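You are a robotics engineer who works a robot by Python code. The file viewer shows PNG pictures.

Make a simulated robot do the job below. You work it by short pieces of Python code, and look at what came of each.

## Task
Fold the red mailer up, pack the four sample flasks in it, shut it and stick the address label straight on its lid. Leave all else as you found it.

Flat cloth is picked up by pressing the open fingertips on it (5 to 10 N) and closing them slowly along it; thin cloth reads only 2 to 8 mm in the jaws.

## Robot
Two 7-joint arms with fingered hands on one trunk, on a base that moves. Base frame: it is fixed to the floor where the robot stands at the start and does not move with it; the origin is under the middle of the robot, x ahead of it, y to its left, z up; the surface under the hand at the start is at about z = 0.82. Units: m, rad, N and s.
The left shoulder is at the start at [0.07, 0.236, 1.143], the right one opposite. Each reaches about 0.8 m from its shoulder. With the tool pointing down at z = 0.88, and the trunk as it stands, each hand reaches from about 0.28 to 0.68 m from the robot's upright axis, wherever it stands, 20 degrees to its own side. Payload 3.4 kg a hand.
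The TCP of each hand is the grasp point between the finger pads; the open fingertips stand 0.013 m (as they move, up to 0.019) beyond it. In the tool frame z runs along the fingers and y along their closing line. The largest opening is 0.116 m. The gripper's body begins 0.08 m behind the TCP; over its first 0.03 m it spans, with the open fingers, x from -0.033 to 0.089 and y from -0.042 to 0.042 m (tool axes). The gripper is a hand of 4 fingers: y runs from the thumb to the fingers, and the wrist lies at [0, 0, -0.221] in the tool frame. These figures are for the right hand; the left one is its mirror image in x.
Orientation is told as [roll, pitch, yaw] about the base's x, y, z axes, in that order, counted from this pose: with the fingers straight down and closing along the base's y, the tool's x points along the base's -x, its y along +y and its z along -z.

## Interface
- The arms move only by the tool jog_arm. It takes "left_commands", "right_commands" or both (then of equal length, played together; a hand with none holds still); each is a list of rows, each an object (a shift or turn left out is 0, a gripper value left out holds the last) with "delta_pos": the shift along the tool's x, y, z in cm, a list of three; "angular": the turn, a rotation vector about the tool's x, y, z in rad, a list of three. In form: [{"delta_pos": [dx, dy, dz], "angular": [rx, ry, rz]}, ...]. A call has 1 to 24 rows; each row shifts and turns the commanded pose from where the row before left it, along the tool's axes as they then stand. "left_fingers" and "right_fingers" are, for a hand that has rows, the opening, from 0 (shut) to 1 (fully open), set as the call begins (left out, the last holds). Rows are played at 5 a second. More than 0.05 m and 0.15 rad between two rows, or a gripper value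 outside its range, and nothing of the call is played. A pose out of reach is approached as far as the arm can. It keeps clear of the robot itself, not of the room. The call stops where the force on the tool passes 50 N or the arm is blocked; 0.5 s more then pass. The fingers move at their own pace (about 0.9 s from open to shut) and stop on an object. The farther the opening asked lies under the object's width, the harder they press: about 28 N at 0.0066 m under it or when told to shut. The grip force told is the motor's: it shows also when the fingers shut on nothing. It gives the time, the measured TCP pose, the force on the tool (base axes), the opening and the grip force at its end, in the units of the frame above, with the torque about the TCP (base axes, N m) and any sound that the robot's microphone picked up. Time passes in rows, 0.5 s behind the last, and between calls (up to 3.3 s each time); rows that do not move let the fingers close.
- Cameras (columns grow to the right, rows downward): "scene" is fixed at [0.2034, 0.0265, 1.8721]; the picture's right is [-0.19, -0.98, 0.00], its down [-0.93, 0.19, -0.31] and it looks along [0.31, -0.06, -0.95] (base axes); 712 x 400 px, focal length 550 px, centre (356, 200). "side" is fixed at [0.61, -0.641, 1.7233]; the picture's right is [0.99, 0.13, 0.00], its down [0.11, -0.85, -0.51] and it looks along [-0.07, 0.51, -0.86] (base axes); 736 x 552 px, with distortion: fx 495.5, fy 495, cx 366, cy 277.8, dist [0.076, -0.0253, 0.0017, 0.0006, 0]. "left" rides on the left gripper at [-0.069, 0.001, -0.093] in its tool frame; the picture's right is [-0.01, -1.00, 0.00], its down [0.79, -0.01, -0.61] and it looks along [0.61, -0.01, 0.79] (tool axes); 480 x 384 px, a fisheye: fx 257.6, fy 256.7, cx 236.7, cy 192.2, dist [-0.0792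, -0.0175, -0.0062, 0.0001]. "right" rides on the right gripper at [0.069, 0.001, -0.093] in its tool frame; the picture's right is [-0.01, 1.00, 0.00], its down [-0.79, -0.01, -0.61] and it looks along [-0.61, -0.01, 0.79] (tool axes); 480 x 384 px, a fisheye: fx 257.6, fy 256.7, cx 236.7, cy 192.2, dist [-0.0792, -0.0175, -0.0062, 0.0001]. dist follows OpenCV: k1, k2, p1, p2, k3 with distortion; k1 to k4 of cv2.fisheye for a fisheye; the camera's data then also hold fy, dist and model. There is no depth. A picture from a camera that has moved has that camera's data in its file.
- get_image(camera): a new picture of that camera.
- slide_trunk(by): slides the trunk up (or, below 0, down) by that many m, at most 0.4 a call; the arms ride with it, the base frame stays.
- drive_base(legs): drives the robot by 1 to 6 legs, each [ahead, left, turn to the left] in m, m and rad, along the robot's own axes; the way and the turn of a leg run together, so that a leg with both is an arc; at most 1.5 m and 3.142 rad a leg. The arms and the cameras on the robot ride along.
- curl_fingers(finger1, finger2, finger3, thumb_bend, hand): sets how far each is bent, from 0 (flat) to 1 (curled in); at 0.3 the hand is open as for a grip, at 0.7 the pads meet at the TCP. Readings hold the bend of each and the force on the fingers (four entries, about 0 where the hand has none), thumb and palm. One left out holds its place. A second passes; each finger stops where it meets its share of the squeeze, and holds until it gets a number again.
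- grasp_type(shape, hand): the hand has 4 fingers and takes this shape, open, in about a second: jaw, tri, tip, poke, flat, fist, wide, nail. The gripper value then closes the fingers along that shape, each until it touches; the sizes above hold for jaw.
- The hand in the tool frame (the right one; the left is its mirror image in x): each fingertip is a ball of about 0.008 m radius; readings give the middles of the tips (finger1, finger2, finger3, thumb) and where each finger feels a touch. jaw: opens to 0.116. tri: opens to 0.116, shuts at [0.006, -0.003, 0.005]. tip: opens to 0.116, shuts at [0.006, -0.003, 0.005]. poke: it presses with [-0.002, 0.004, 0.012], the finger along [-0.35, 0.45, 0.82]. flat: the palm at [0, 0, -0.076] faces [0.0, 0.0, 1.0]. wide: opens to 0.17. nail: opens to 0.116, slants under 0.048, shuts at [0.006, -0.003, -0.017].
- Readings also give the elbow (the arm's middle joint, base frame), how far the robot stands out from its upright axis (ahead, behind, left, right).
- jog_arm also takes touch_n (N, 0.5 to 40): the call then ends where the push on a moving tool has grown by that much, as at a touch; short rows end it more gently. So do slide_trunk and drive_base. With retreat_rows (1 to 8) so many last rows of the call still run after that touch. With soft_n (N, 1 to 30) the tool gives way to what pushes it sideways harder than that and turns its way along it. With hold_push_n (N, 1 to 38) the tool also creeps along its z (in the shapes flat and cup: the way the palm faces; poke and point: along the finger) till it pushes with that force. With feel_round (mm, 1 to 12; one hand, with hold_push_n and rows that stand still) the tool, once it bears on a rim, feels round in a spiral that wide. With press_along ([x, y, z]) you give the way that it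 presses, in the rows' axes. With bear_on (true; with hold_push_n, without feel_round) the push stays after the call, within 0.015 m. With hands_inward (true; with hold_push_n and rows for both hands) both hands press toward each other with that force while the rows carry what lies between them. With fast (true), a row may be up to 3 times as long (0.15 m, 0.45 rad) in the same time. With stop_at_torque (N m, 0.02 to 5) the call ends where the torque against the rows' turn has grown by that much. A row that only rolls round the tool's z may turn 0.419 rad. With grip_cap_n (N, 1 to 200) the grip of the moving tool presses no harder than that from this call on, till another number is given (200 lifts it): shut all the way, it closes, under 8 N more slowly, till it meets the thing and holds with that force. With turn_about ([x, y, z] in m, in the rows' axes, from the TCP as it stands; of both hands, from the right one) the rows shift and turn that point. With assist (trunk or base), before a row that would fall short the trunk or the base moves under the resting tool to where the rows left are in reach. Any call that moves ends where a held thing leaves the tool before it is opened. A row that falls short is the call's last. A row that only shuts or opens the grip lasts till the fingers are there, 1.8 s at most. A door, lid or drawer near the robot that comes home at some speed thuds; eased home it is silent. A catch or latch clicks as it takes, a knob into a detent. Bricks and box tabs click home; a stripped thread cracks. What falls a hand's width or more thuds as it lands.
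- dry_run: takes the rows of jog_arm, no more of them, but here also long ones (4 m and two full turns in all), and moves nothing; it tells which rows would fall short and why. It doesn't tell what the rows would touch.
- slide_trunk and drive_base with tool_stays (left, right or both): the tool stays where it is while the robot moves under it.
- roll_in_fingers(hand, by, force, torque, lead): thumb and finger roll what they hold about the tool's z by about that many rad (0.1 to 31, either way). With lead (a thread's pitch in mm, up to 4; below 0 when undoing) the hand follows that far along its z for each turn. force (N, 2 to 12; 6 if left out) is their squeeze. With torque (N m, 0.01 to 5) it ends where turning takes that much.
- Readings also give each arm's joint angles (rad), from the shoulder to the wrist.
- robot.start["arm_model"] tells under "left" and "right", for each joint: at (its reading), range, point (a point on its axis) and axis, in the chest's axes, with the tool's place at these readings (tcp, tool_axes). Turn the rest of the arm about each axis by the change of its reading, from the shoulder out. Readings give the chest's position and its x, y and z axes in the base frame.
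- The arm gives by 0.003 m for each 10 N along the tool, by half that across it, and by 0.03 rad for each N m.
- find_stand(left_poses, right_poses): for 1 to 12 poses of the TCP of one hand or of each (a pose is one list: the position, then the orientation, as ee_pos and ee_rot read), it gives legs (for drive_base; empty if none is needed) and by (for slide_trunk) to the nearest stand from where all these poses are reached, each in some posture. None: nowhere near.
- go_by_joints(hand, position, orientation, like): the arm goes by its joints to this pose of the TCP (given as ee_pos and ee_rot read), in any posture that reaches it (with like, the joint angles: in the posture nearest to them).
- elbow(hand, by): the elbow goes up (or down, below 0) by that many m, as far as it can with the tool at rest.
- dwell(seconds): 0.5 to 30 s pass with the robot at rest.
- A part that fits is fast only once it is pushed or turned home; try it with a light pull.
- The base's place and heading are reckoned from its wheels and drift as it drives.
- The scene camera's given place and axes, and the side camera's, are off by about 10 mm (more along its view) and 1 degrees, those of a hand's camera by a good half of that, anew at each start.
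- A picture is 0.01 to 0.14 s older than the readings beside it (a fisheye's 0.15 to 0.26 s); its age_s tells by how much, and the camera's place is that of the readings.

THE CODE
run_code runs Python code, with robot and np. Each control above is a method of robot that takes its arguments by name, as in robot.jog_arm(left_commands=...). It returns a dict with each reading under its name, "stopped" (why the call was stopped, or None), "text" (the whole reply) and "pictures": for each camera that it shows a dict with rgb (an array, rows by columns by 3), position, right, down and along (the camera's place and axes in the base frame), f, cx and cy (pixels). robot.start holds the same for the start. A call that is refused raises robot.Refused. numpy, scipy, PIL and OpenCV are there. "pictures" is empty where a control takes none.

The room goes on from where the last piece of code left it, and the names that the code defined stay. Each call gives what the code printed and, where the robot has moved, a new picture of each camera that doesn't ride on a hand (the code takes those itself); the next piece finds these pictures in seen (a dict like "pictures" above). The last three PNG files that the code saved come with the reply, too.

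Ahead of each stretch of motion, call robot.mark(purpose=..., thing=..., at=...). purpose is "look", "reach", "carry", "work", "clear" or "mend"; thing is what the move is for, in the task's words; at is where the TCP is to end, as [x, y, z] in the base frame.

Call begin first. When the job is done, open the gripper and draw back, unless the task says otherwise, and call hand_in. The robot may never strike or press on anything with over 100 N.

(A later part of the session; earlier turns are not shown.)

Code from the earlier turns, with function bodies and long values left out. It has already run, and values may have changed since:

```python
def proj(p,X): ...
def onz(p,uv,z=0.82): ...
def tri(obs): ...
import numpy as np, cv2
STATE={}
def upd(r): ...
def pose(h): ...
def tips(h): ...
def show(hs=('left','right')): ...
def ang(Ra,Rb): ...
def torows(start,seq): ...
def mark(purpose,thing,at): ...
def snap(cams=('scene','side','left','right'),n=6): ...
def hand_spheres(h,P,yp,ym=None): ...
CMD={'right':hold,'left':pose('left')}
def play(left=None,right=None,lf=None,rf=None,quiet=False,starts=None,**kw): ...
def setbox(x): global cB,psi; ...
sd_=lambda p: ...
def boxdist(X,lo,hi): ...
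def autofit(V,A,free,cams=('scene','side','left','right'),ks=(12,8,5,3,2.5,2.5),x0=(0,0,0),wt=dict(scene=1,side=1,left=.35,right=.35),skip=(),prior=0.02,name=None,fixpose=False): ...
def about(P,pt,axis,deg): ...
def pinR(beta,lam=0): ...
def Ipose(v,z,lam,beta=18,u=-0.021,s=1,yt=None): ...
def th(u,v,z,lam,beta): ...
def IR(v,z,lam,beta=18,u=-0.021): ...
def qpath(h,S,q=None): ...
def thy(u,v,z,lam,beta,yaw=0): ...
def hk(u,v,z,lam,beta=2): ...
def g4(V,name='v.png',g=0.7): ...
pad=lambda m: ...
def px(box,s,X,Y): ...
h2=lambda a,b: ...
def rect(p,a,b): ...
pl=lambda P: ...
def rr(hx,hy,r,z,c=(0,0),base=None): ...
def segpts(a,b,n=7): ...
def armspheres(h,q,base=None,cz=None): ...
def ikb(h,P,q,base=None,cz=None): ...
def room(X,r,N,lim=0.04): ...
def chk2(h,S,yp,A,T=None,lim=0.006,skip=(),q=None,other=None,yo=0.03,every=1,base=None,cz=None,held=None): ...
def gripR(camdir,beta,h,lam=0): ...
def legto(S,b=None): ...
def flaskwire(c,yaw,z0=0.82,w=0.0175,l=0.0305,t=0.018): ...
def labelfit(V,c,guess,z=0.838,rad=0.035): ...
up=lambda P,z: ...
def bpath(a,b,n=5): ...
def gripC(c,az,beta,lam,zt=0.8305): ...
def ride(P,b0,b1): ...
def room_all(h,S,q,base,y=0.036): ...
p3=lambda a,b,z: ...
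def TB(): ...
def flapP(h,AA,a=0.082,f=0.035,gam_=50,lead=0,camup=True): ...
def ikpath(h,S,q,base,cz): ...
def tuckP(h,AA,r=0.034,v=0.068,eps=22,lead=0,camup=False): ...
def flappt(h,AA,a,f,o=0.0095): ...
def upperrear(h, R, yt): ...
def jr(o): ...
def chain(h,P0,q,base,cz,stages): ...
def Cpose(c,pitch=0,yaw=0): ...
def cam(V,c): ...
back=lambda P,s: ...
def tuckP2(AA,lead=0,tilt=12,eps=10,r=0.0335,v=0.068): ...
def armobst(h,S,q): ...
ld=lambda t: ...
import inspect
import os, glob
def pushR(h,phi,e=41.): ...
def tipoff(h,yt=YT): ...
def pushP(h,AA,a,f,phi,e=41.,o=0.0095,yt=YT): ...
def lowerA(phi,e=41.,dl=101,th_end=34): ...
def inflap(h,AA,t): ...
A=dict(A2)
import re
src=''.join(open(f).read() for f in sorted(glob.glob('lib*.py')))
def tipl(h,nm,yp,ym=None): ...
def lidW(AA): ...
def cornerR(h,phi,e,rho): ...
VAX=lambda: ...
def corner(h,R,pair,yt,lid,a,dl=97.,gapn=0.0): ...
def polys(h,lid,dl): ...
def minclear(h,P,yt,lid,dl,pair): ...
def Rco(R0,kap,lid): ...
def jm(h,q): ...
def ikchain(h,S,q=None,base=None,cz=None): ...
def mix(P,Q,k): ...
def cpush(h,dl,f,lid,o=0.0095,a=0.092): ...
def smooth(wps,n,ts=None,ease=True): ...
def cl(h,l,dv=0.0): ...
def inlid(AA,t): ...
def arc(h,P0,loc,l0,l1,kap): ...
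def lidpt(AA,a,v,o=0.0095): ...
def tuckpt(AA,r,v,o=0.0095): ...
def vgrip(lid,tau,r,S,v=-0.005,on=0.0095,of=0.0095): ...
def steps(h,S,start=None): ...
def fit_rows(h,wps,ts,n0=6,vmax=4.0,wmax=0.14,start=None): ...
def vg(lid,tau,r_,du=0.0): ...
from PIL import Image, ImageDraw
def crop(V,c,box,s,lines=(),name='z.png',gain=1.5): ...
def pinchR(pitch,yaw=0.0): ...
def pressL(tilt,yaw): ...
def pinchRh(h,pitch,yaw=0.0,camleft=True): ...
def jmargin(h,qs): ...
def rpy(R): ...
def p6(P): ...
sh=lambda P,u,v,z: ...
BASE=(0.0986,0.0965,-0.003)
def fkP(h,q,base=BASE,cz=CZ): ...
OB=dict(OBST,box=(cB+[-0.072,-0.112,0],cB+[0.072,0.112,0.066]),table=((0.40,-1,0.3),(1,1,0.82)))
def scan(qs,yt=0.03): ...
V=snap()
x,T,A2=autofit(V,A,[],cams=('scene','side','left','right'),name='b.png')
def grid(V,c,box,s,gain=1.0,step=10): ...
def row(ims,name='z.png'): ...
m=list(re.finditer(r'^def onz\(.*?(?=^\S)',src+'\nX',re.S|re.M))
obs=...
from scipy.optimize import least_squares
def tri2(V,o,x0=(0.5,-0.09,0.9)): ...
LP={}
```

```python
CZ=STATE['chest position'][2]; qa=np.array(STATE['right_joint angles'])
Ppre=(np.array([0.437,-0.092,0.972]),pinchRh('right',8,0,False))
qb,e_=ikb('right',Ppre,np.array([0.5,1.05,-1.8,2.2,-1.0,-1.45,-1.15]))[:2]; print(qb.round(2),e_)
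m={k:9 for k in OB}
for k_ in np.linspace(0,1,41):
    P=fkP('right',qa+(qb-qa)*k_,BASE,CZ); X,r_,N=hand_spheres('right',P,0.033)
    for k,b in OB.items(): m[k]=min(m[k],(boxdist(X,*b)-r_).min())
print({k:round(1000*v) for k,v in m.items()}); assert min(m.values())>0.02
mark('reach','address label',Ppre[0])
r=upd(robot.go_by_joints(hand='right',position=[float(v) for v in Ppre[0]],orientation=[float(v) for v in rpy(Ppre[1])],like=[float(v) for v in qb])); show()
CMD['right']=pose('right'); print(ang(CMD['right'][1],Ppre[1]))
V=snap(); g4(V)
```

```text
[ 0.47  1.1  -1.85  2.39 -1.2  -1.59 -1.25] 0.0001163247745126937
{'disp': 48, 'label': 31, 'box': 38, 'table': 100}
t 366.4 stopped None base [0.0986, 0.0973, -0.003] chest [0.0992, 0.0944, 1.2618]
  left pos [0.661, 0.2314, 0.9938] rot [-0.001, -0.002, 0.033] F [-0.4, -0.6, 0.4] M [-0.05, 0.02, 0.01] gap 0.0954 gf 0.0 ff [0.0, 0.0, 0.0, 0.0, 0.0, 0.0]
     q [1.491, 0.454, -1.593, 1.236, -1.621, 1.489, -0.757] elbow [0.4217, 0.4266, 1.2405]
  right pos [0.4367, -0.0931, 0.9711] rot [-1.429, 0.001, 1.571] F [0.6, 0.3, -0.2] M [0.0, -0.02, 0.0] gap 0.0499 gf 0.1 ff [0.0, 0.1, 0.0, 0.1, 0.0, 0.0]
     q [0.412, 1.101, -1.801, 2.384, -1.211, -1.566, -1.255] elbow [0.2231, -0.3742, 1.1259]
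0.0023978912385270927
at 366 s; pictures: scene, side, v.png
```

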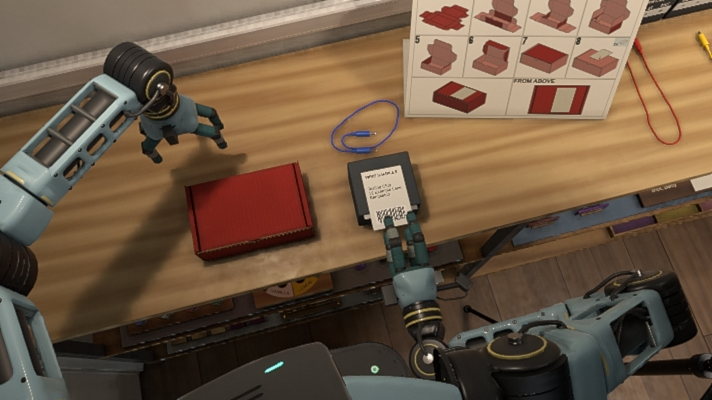

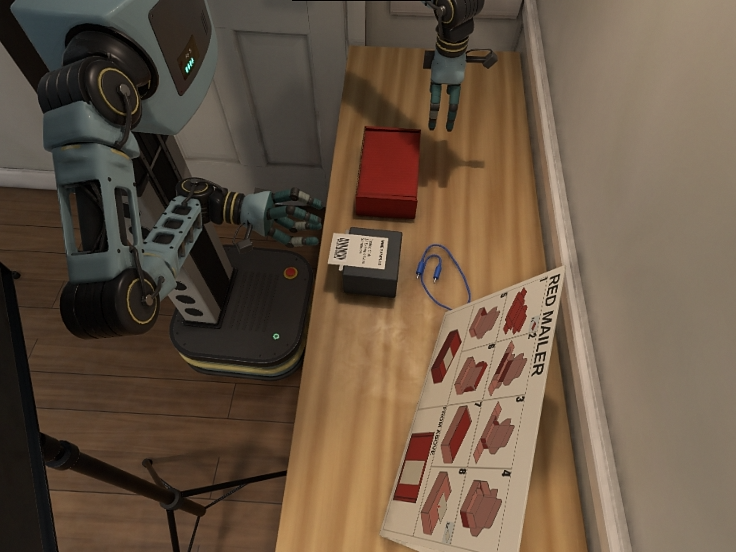

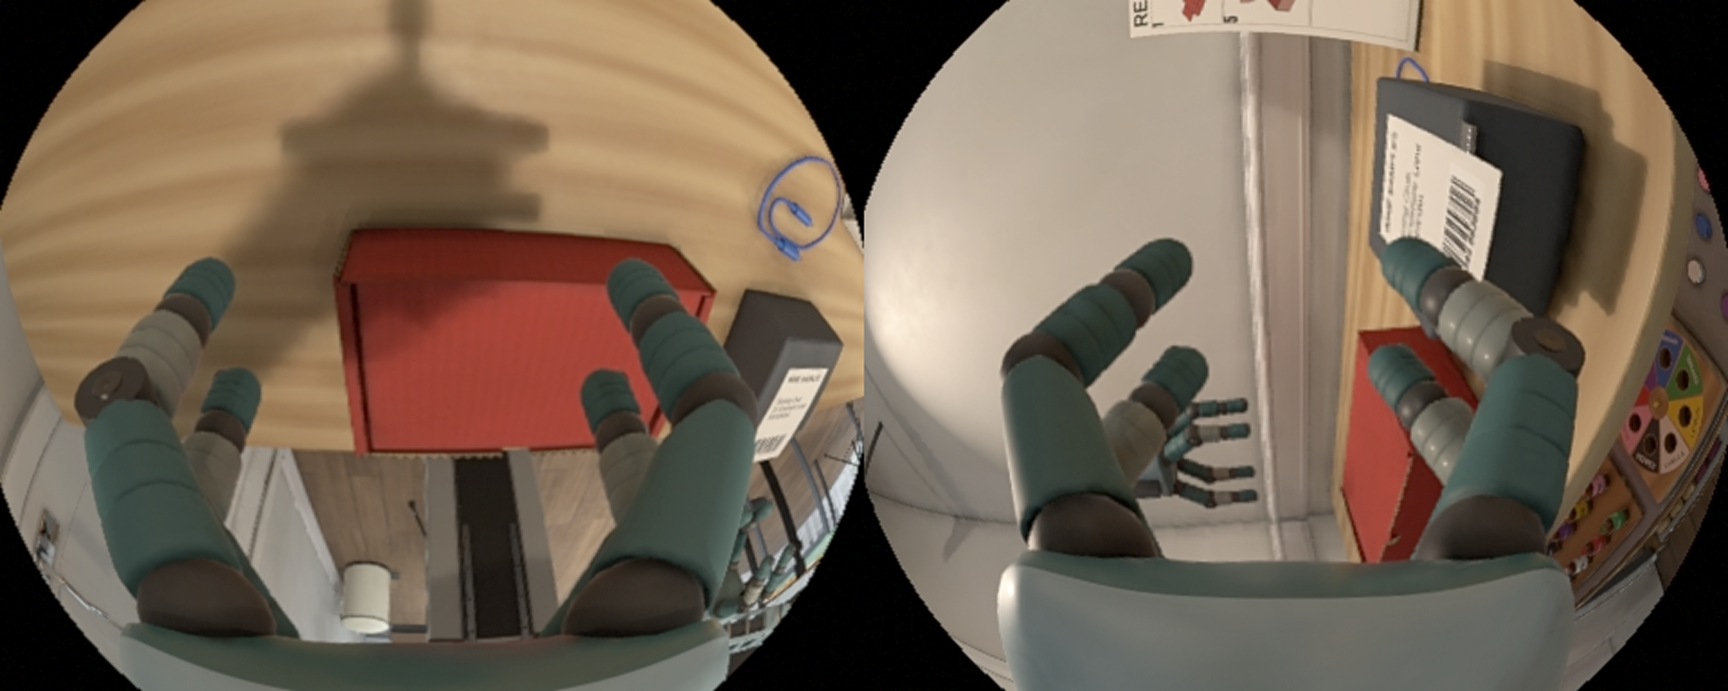

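```python
V1=V
LQ=np.array([[0.464,-0.0565,0.896],[0.464,-0.1325,0.896],[0.5787,-0.1322,0.896],[0.5787,-0.0562,0.896]])
def outline(Q,n=12): return np.vstack([np.linspace(Q[i],Q[(i+1)%len(Q)],n) for i in range(len(Q))])
a=crop(V,'right',(270,35,410,185),6,[(outline(LQ),'cyan'),(np.linspace(LP['barL'],LP['barR'],10),'yellow')],gain=1.0)
b=grid(V,'right',(270,35,410,185),6); row([a,b])
for cams in (('scene','side'),('left',),('scene','side','left')):
    x,T,A2=autofit(V,A,[],cams=cams,name='c_.png')
os.remove('c_.png'); os.remove('h_c_.png')
```

```text
pose [-0.0003  0.0004 -0.0091] {} n 896 med 0.95
pose [ 0.0022 -0.0007 -0.003 ] {} n 246 med 0.15
pose [ 0.0009  0.0003 -0.0049] {} n 1136 med 0.68
at 366 s; pictures: z.png
```

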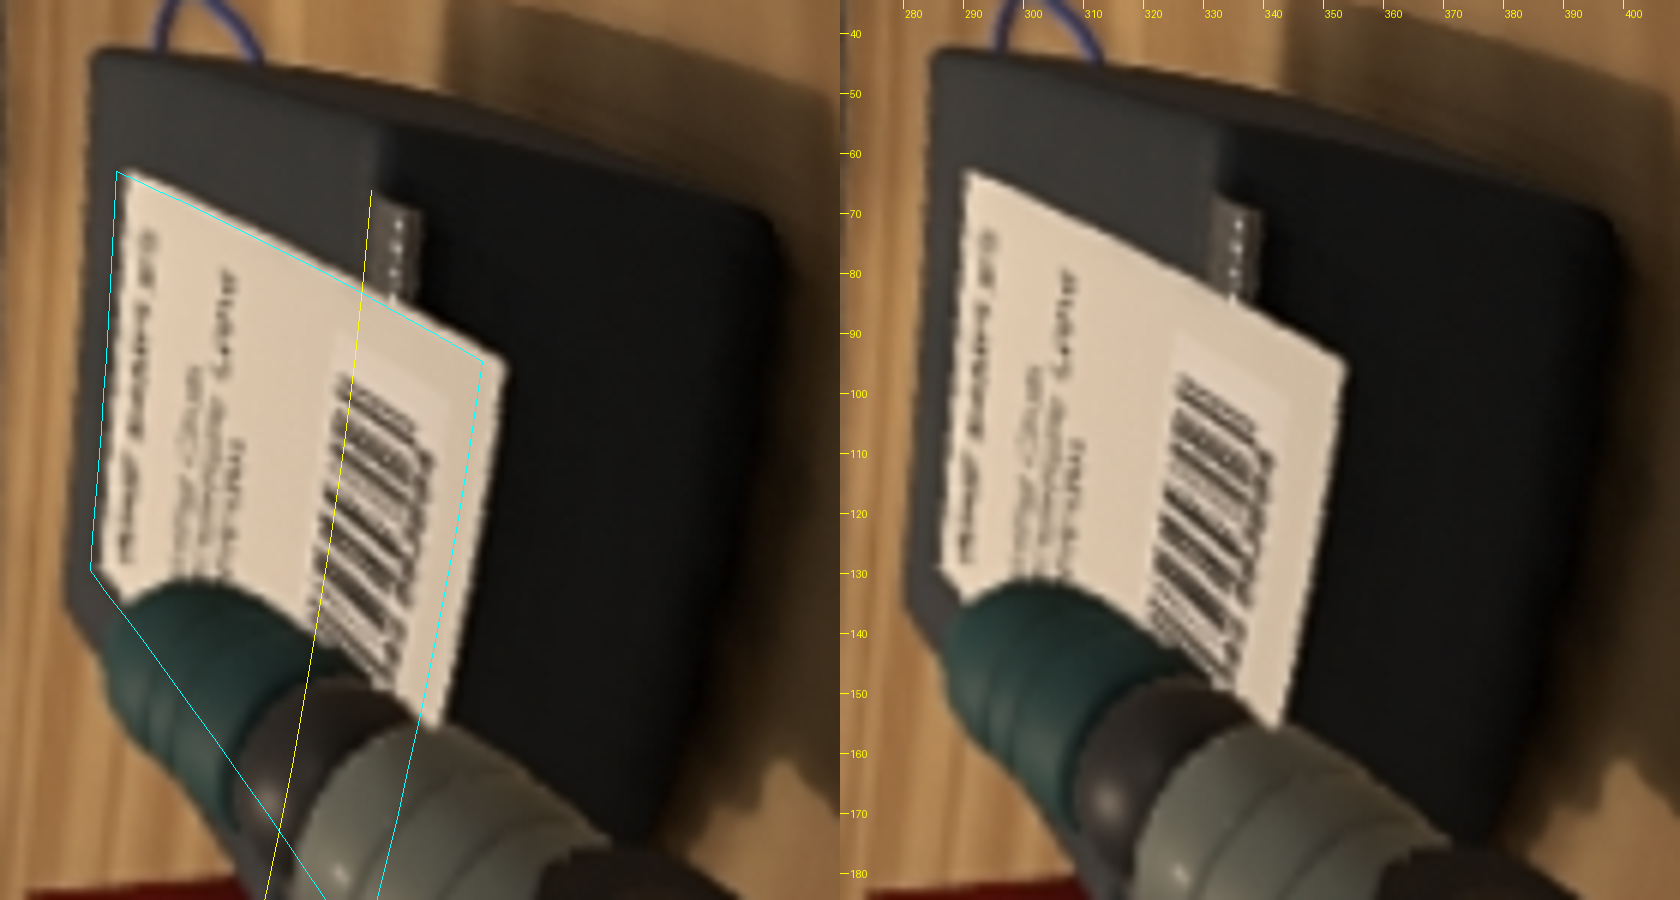

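```python
PIT=12
Pp=(np.array([0.4445,-0.0945,0.897]),pinchRh('right',PIT,0,False))
w1=(np.array([0.436,-0.0935,0.930]),mix(CMD['right'],Pp,0.6)[1]); w2=(np.array([0.4385,-0.0943,0.904]),mix(CMD['right'],Pp,0.95)[1])
S=smooth([CMD['right'],w1,w2,Pp],7,[0,0.42,0.78,1]); print(steps('right',S))
lab=((0.462,-0.134,0.891),(0.58,-0.055,0.897))
print([round(1000*(boxdist(hand_spheres('right',P,y_)[0],*lab)-hand_spheres('right',P,y_)[1]).min()) for P,y_ in zip(S,[0.033,0.028]+[0.022]*9)])
print(robot.dry_run(right_commands=torows(CMD['right'],S))['text'])
mark('reach','address label',Pp[0])
r=play(right=S,rf=0.028/0.116)
V=snap()
a=crop(V,'right',(150,30,330,260),5,[(outline(LQ-[0,0,0.002]),'cyan'),(np.linspace(LP['barL'],LP['barR'],10)-[0,0,0.003],'yellow')],gain=1.0)
b=grid(V,'right',(150,30,330,260),5); row([a,b])
```

```text
(np.float64(1.63), np.float64(0.016))
[32, 26, 20, 17, 17, 17, 14]
every row is in reach
right fingertips at the last pose, as now bent (base frame): [[0.442, -0.112, 0.865], [0.443, -0.074, 0.864], [0.457, -0.074, 0.929], [0.457, -0.112, 0.929]]
7 rows
t 368.2 stopped None base [0.0986, 0.0973, -0.003] chest [0.0993, 0.0945, 1.2618]
  right pos [0.4447, -0.0935, 0.8977] rot [-1.364, -0.003, 1.571] F [-0.9, -0.8, 0.1] M [-0.01, -0.03, -0.02] gap 0.0283 gf 0.0 ff [0.1, 0.0, 0.0, 0.1, 0.1, 0.1]
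     q [0.374, 0.997, -1.778, 2.143, -1.159, -1.503, -1.126] elbow [0.2265, -0.3527, 1.098]
  > right joints allow a turn about the tool's z of: [4.189, -1.92]
at 368 s; pictures: scene, side, z.png
```

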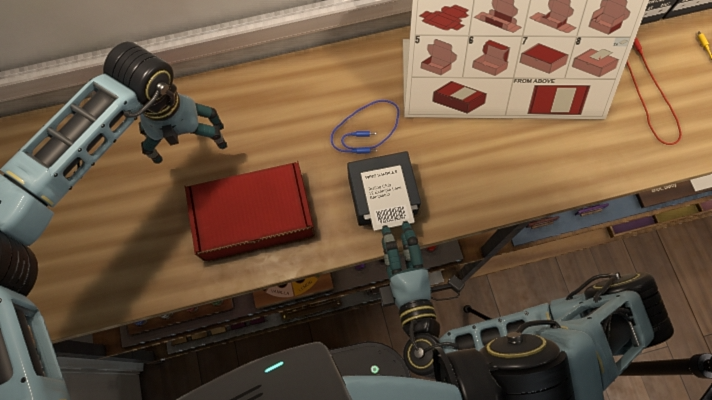

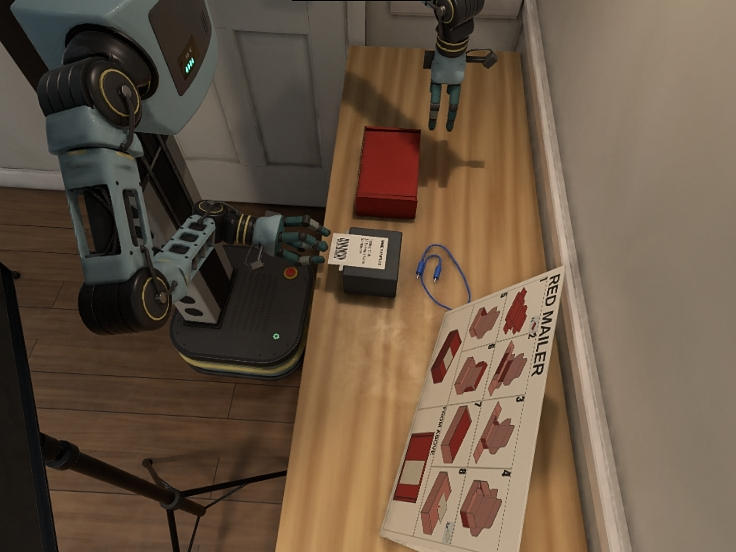

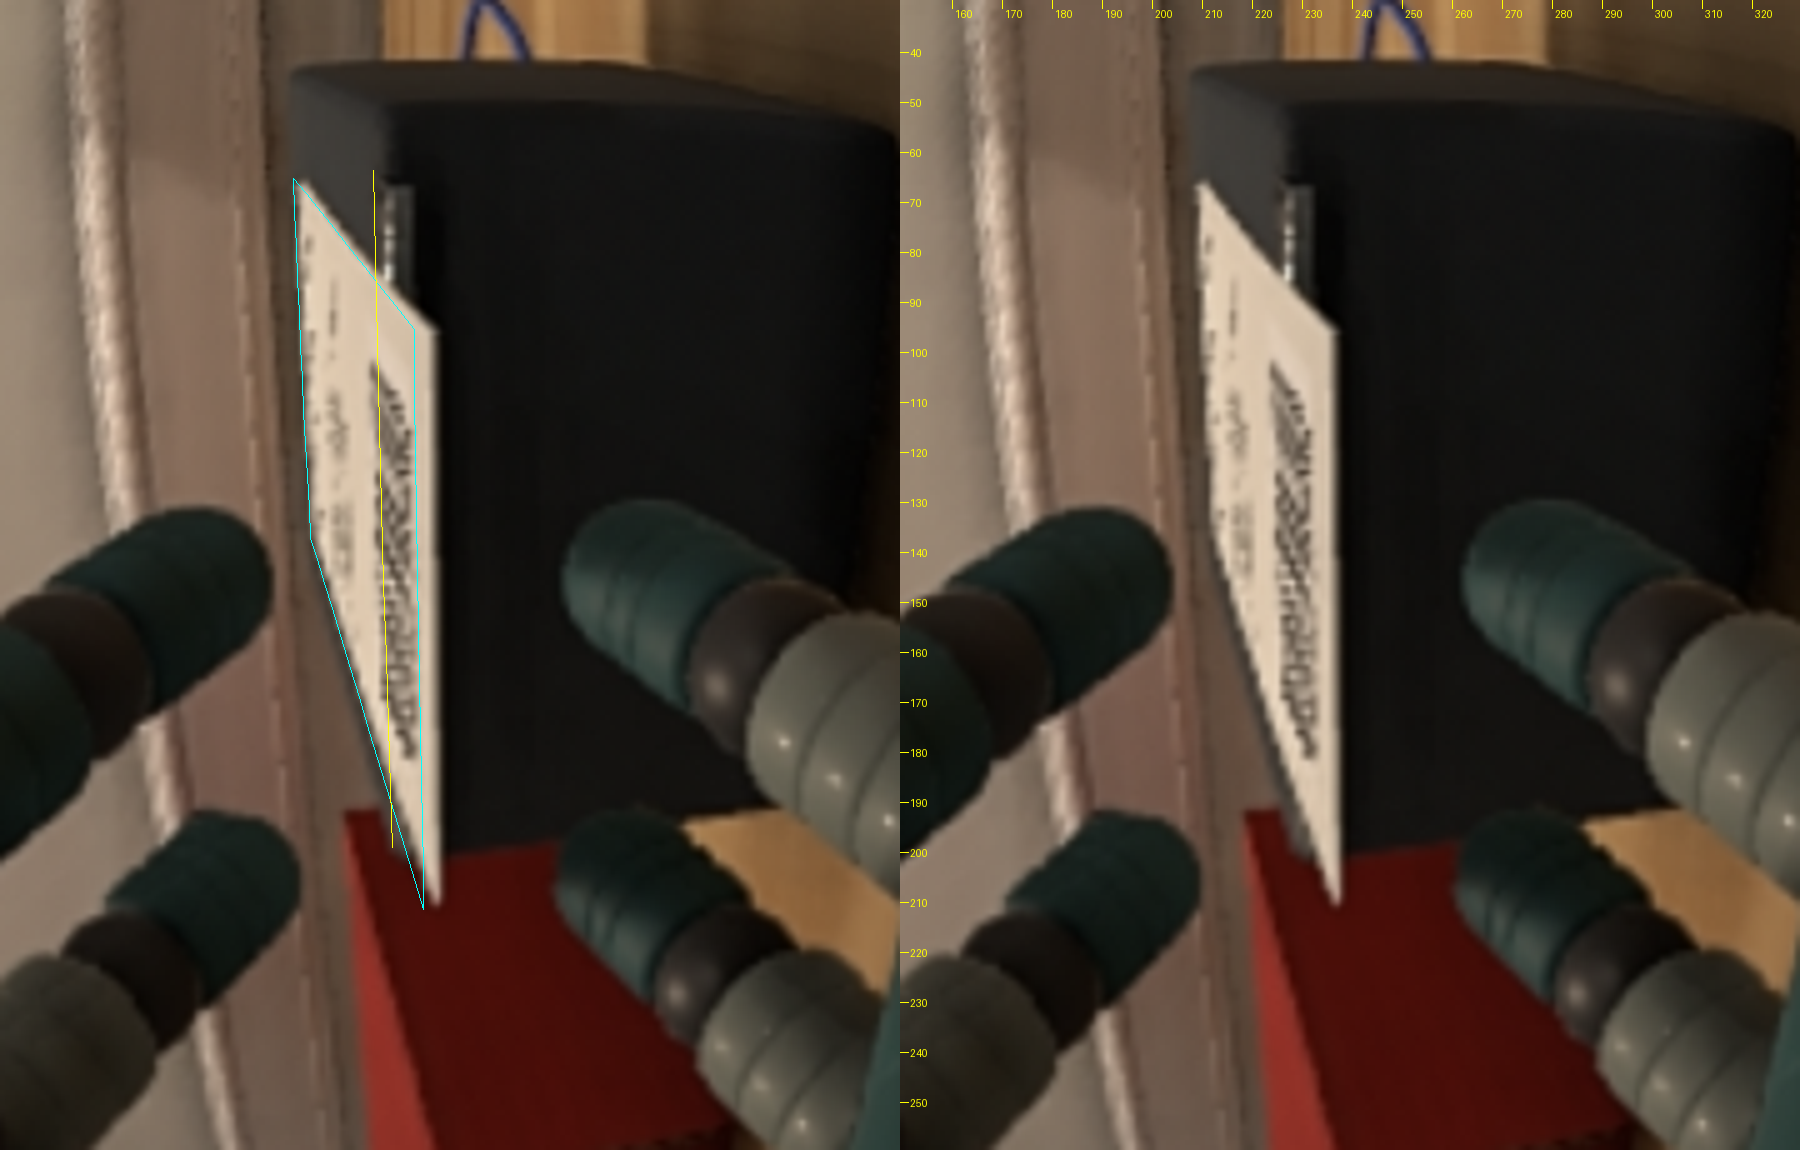

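```python
Pg=(np.array([0.4727,-0.0950,0.8932]),pinchRh('right',PIT,0,False))
S=[mix(CMD['right'],Pg,k) for k in (0.3,0.62,0.87,1.0)]
mark('reach','address label',Pg[0])
r=play(right=S)
V=snap()
a=crop(V,'right',(150,30,330,260),5,[(outline(LQ-[0,0,0.003]),'cyan')],gain=1.0); b=grid(V,'side',(300,215,410,300),8); row([a,b])
print(np.array(tips('right')).round(4))
```

```text
4 rows
t 369.3 stopped None base [0.0986, 0.0973, -0.003] chest [0.0994, 0.0945, 1.2618]
  right pos [0.4744, -0.093, 0.8944] rot [-1.364, -0.001, 1.571] F [-0.7, 0.3, -0.2] M [0.0, -0.01, -0.02] gap 0.0285 gf 0.1 ff [0.0, 0.0, 0.1, 0.1, 0.0, 0.0]
     q [0.414, 0.981, -1.733, 2.1, -1.098, -1.44, -1.121] elbow [0.2343, -0.3508, 1.1018]
  > right joints allow a turn about the tool's z of: [4.189, -1.92]
[[ 0.4751 -0.1122  0.872 ]
 [ 0.4737 -0.0728  0.8728]
 [ 0.4833 -0.0737  0.9152]
 [ 0.4831 -0.1116  0.9148]]
at 369 s; pictures: scene, side, z.png
```

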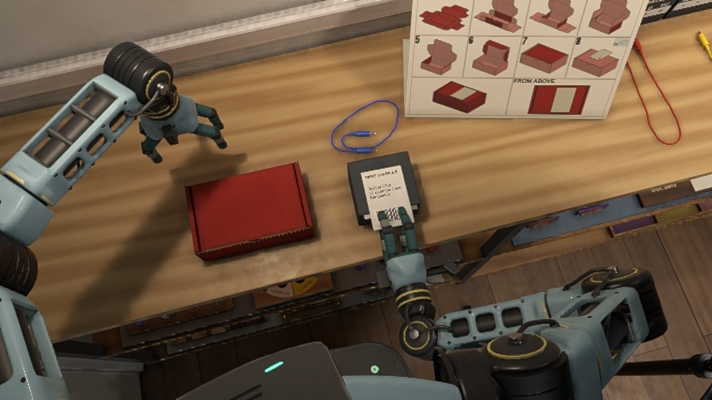

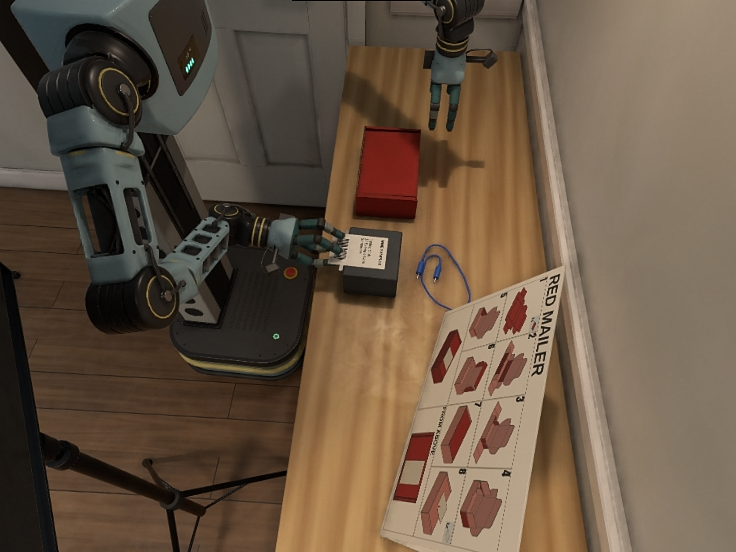

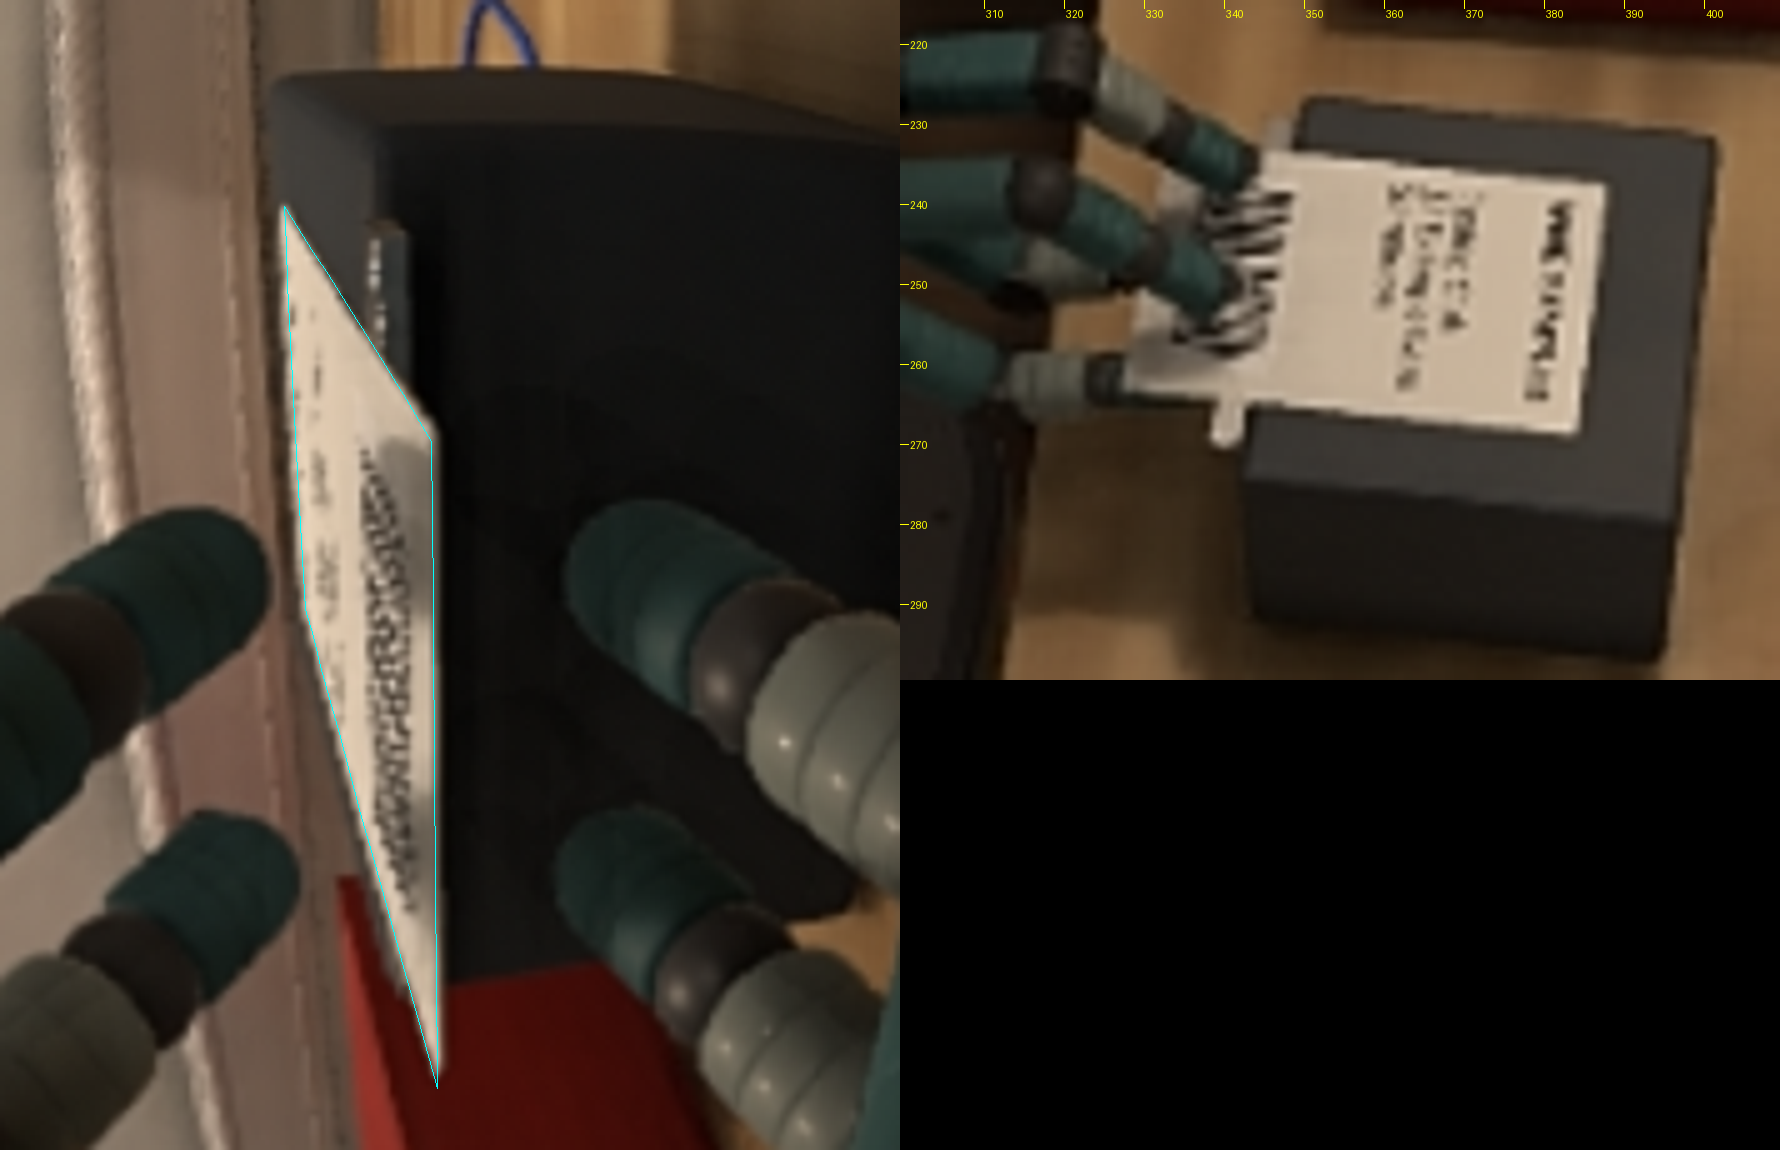

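```python
mark('reach','address label',CMD['right'][0])
r=play(right=[CMD['right']]*3,rf=0,grip_cap_n=12)
Pg=CMD['right']; Vg=snap()
def peel(dx,dz,pitch): 
    R=pinchRh('right',pitch,0,False); return (Pg[0]+Pg[1]@[0,0,0.005]+[dx,0,dz]-R@[0,0,0.005],R)
mark('work','address label',peel(0.008,0.045,20)[0])
r=play(right=[peel(0.0,0.004,12.5),peel(0.0005,0.010,13.5),peel(0.0012,0.016,15)],touch_n=3.5)
V=snap()
row([grid(Vg,'right',(150,30,330,260),4),grid(V,'right',(150,30,330,260),4),grid(V,'side',(300,205,410,300),5)])
```

```text
3 rows
t 371.3 stopped None base [0.0986, 0.0973, -0.003] chest [0.0994, 0.0947, 1.2618]
  right pos [0.4748, -0.093, 0.8948] rot [-1.366, -0.003, 1.569] F [1.2, 0.7, 2.4] M [0.0, -0.1, -0.05] gap 0.0 gf 11.9 ff [9.8, 8.3, 9.7, 0.1, 11.8, 0.0]
     q [0.414, 0.979, -1.733, 2.1, -1.098, -1.442, -1.121] elbow [0.2343, -0.3508, 1.1018]
  > left_mean force: [0.07, -0.04, -0.24]
  > right_mean force: [0.14, -0.1, 0.98]
  > right_touch: [[0.019, -0.0007, 0.0034], [-0.0193, -0.0007, 0.0022], [-0.0185, -0.0019, 0.0046], [0.0182, -0.001, 0.0047]]
  > right joints allow a turn about the tool's z of: [4.189, -1.92]
3 rows
t 372.7 stopped None base [0.0986, 0.0973, -0.003] chest [0.0988, 0.0954, 1.2654]
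  right pos [0.4755, -0.0926, 0.9091] rot [-1.313, -0.004, 1.572] F [0.9, 0.2, -0.2] M [-0.02, -0.01, -0.01] gap 0.0 gf 11.8 ff [11.1, 9.2, 9.3, 0.0, 11.1, 0.0]
     q [0.461, 1.026, -1.742, 2.201, -1.011, -1.429, -1.18] elbow [0.239, -0.3584, 1.1162]
  > right_touch: [[0.02, -0.0011, 0.004], [-0.0193, -0.0013, 0.0023], [-0.0188, -0.0024, 0.0036], [0.0185, -0.002, 0.0033]]
  > right joints allow a turn about the tool's z of: [4.363, -1.92]
at 373 s; pictures: scene, side, z.png
```

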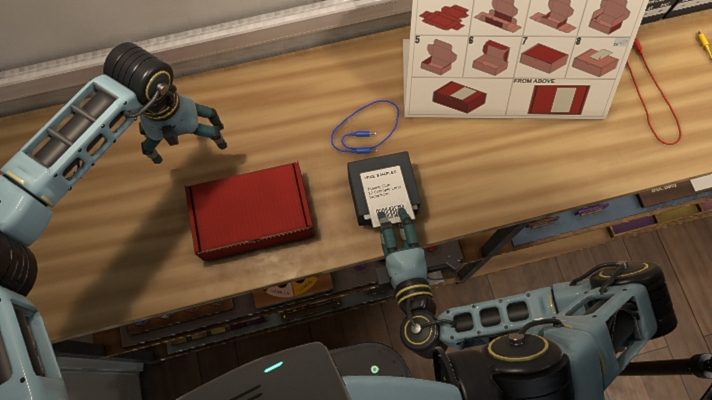

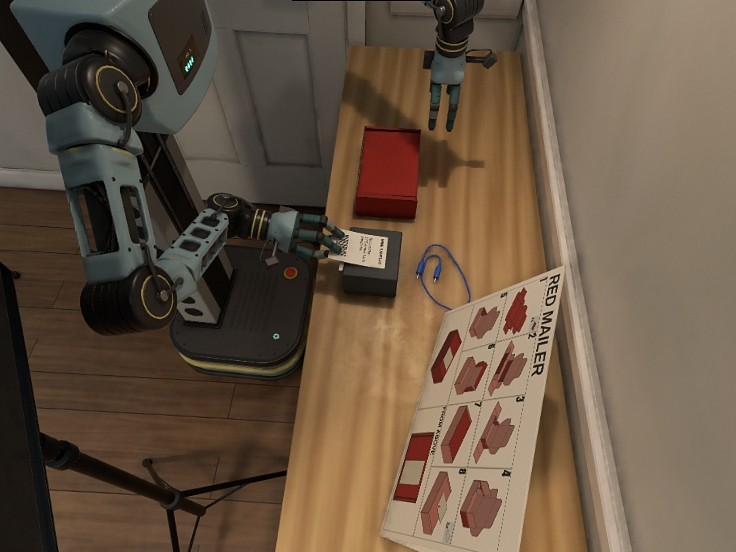

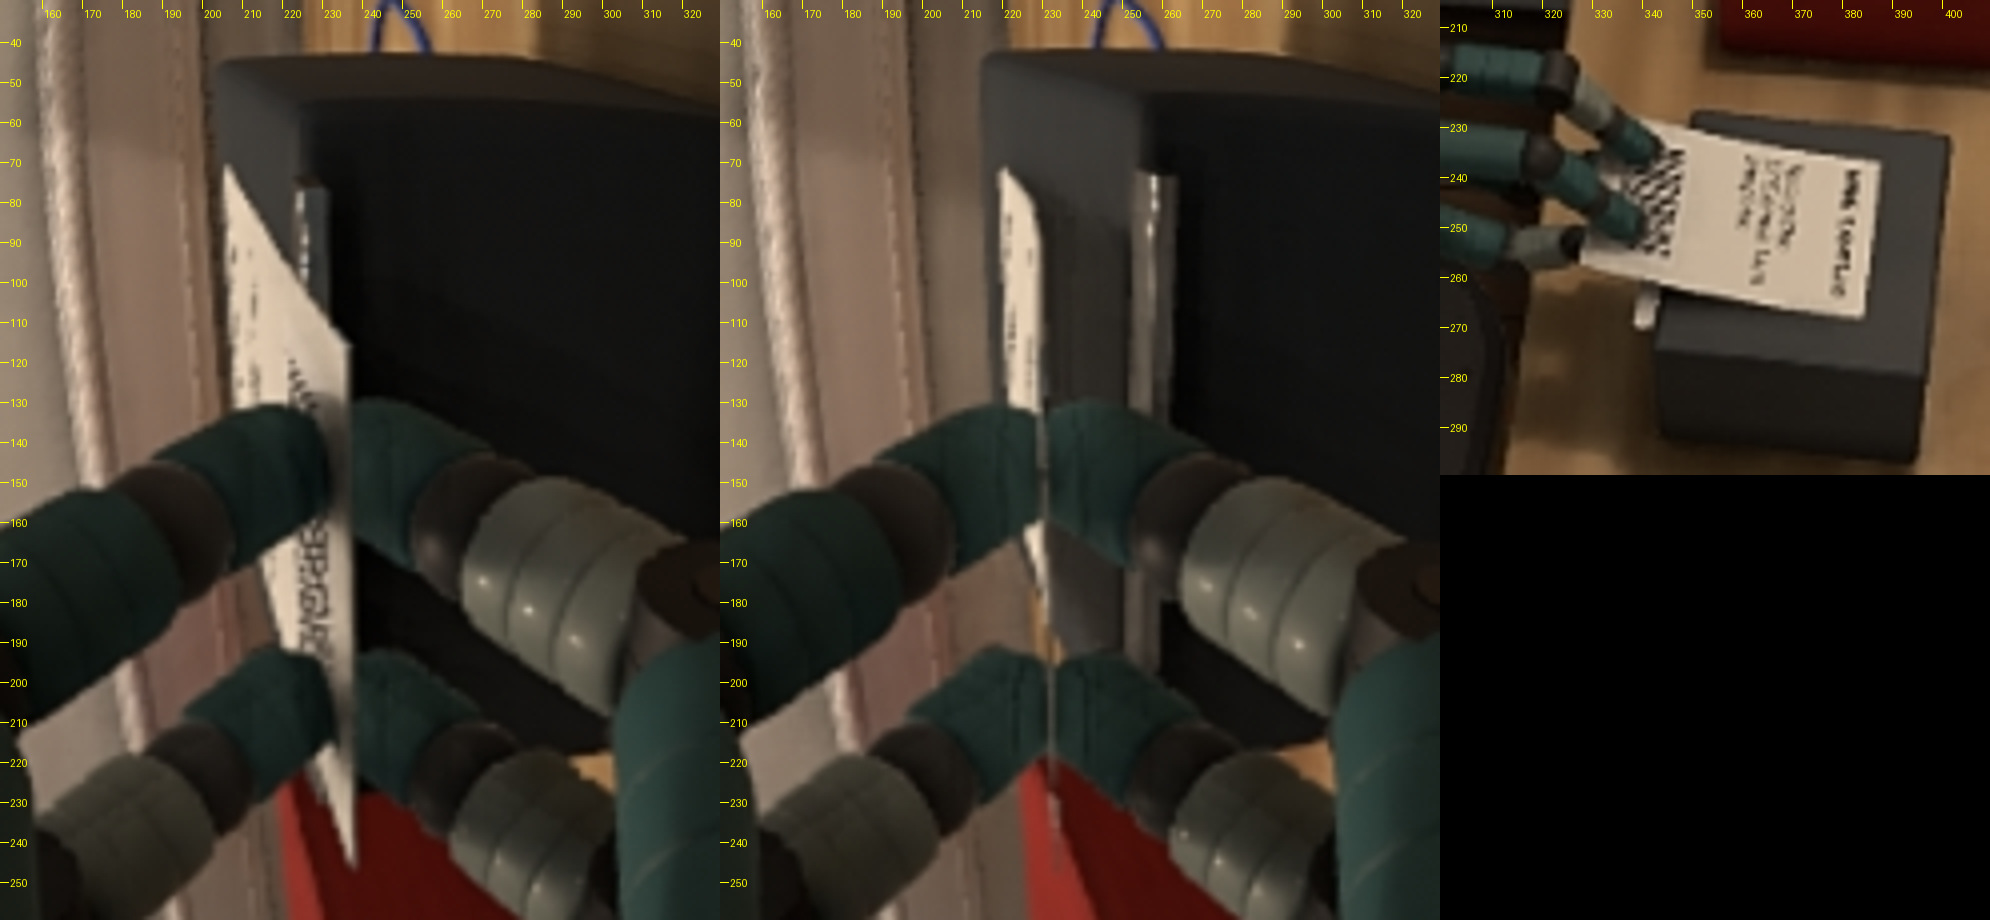

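```python
r=play(right=[peel(0.002,0.023,16),peel(0.0035,0.032,17),peel(0.005,0.042,18),peel(0.006,0.052,18),peel(0.006,0.060,18)],touch_n=4)
V=snap()
row([grid(V,'right',(150,30,330,260),4),grid(V,'scene',(335,140,435,250),6),grid(V,'side',(300,190,410,300),6)])
```

```text
5 rows
t 374.9 stopped None base [0.0986, 0.0973, -0.003] chest [0.0988, 0.0953, 1.2654]
  right pos [0.4787, -0.0933, 0.954] rot [-1.261, -0.007, 1.571] F [-0.5, -0.2, 0.3] M [-0.02, -0.01, 0.01] gap 0.0 gf 12.5 ff [11.1, 9.3, 9.3, 0.0, 11.1, 0.0]
     q [0.506, 1.124, -1.691, 2.395, -0.88, -1.415, -1.3] elbow [0.2343, -0.3749, 1.1357]
  > right_touch: [[0.0185, -0.0006, 0.0038], [-0.0188, -0.0011, 0.0032], [-0.019, -0.0013, 0.0044], [0.0193, -0.0016, 0.0041]]
  > right joints allow a turn about the tool's z of: [6.283, -1.745]
at 375 s; pictures: scene, side, z.png
```

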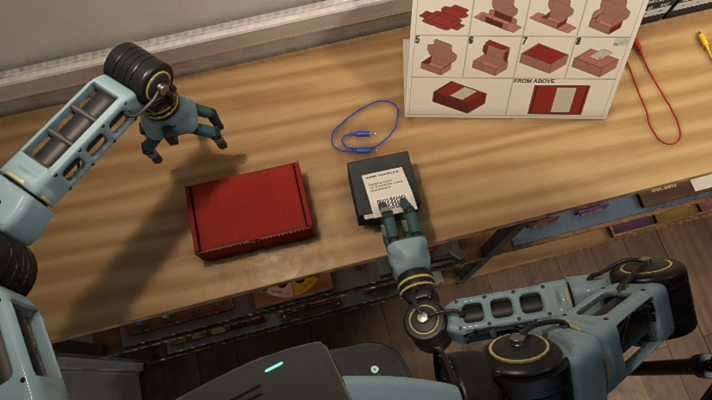

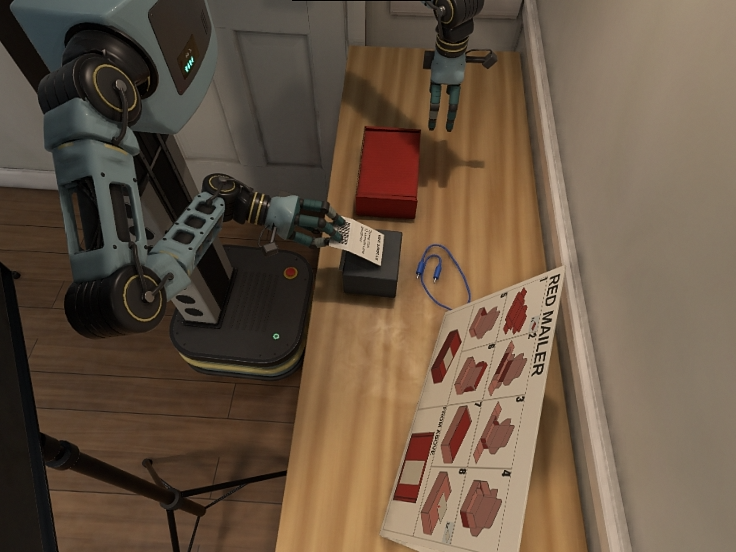

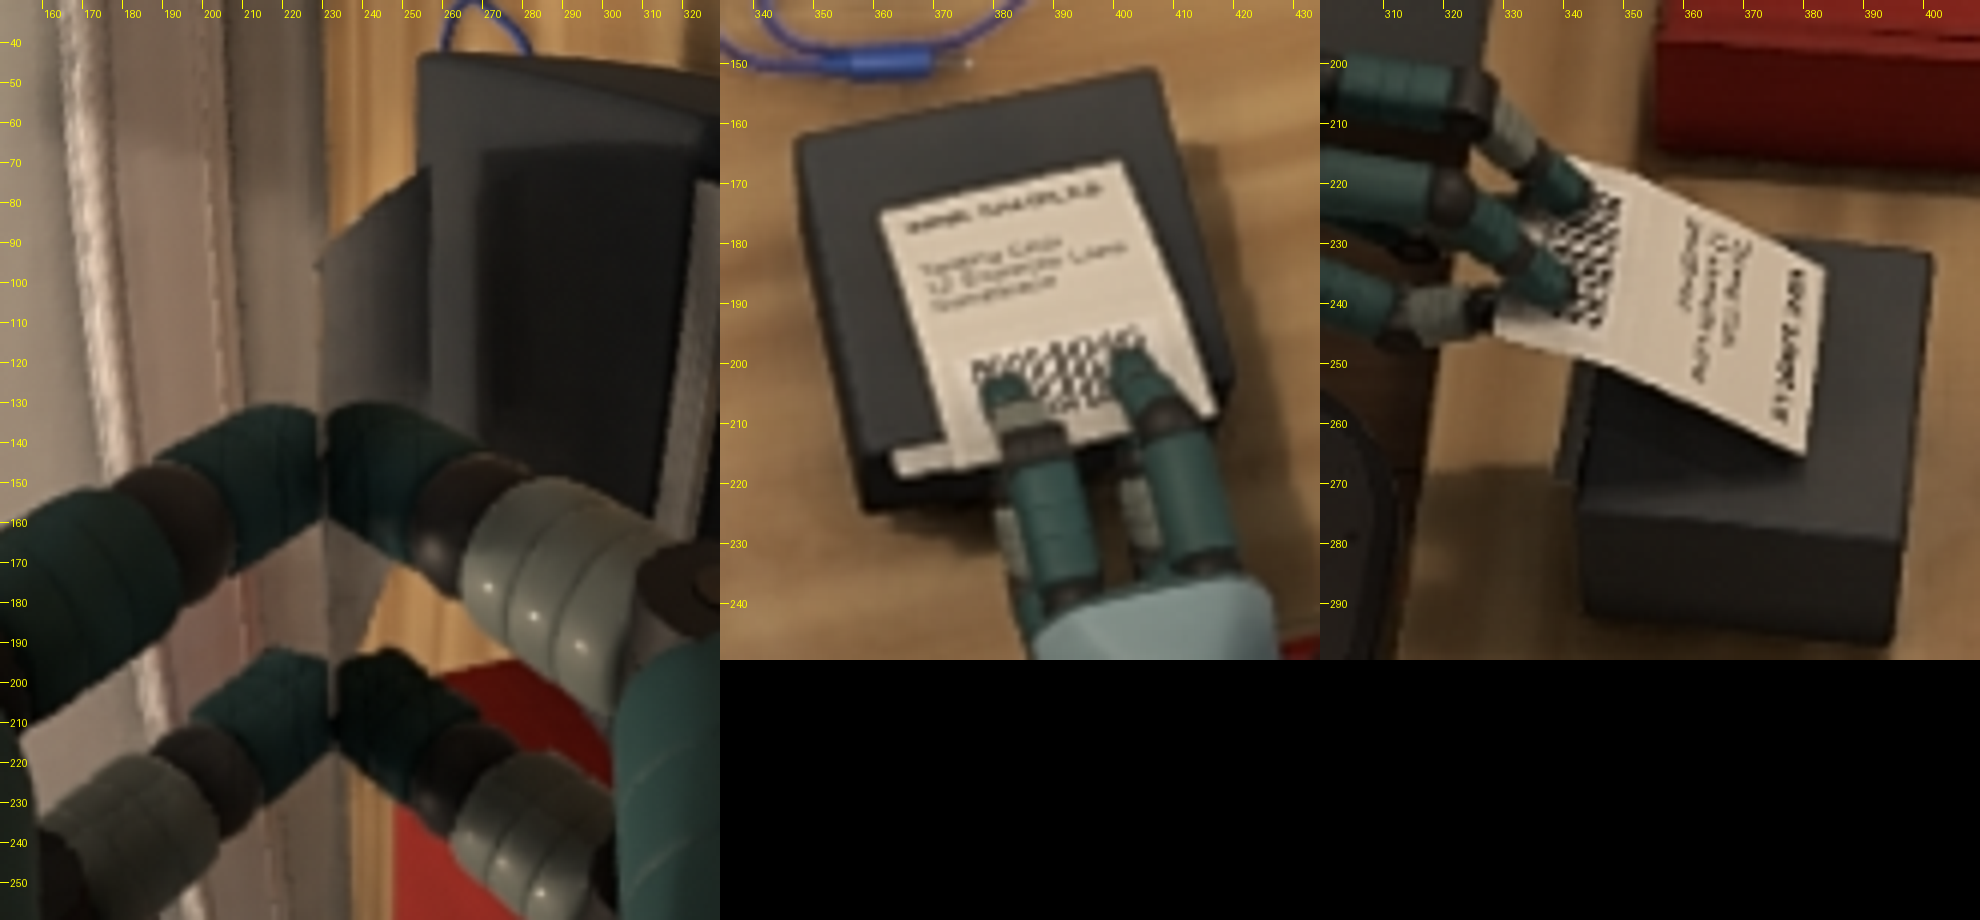

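```python
obs={'FL':{'scene':(361.0,175.0),'side':(383.8,234.3)},'FR':{'scene':(401.3,166.2),'side':(380.3,266.0),'right':(257.3,71.0)},'NR':{'scene':(417.5,208.7),'side':(328.5,245.0)},'KR':{'side':(347.0,250.0),'right':(229.5,91.5)}}
P=pose('right')
for k,o in obs.items():
    X,res=tri2(V,o); print(k,X.round(4),res.round(1),'tool',(1000*P[1].T@(X-P[0])).round(1))
print('fixed only FR',tri2(V,{c:obs['FR'][c] for c in ('scene','side')})[0].round(4))
```

```text
FL [ 0.5683 -0.0567  0.9071] [-0.1 -0.1 -0.1  0.1] tool [-36.3  17.6  99.7]
FR [ 0.5688 -0.1311  0.9061] [-1.6  0.8 -0.1 -0.5 -0.1 -1. ] tool [ 38.1  17.9 100.3]
NR [ 0.4685 -0.1331  0.9618] [-0.7 -0.8 -1.   0.4] tool [ 39.8  -4.6 -12.2]
KR [ 0.5047 -0.1319  0.9476] [-0.   1.  -0.1  0.2] tool [38.7 -2.1 26.6]
fixed only FR [ 0.569  -0.1338  0.9086]
at 375 s; pictures: none, as the robot has not moved
```

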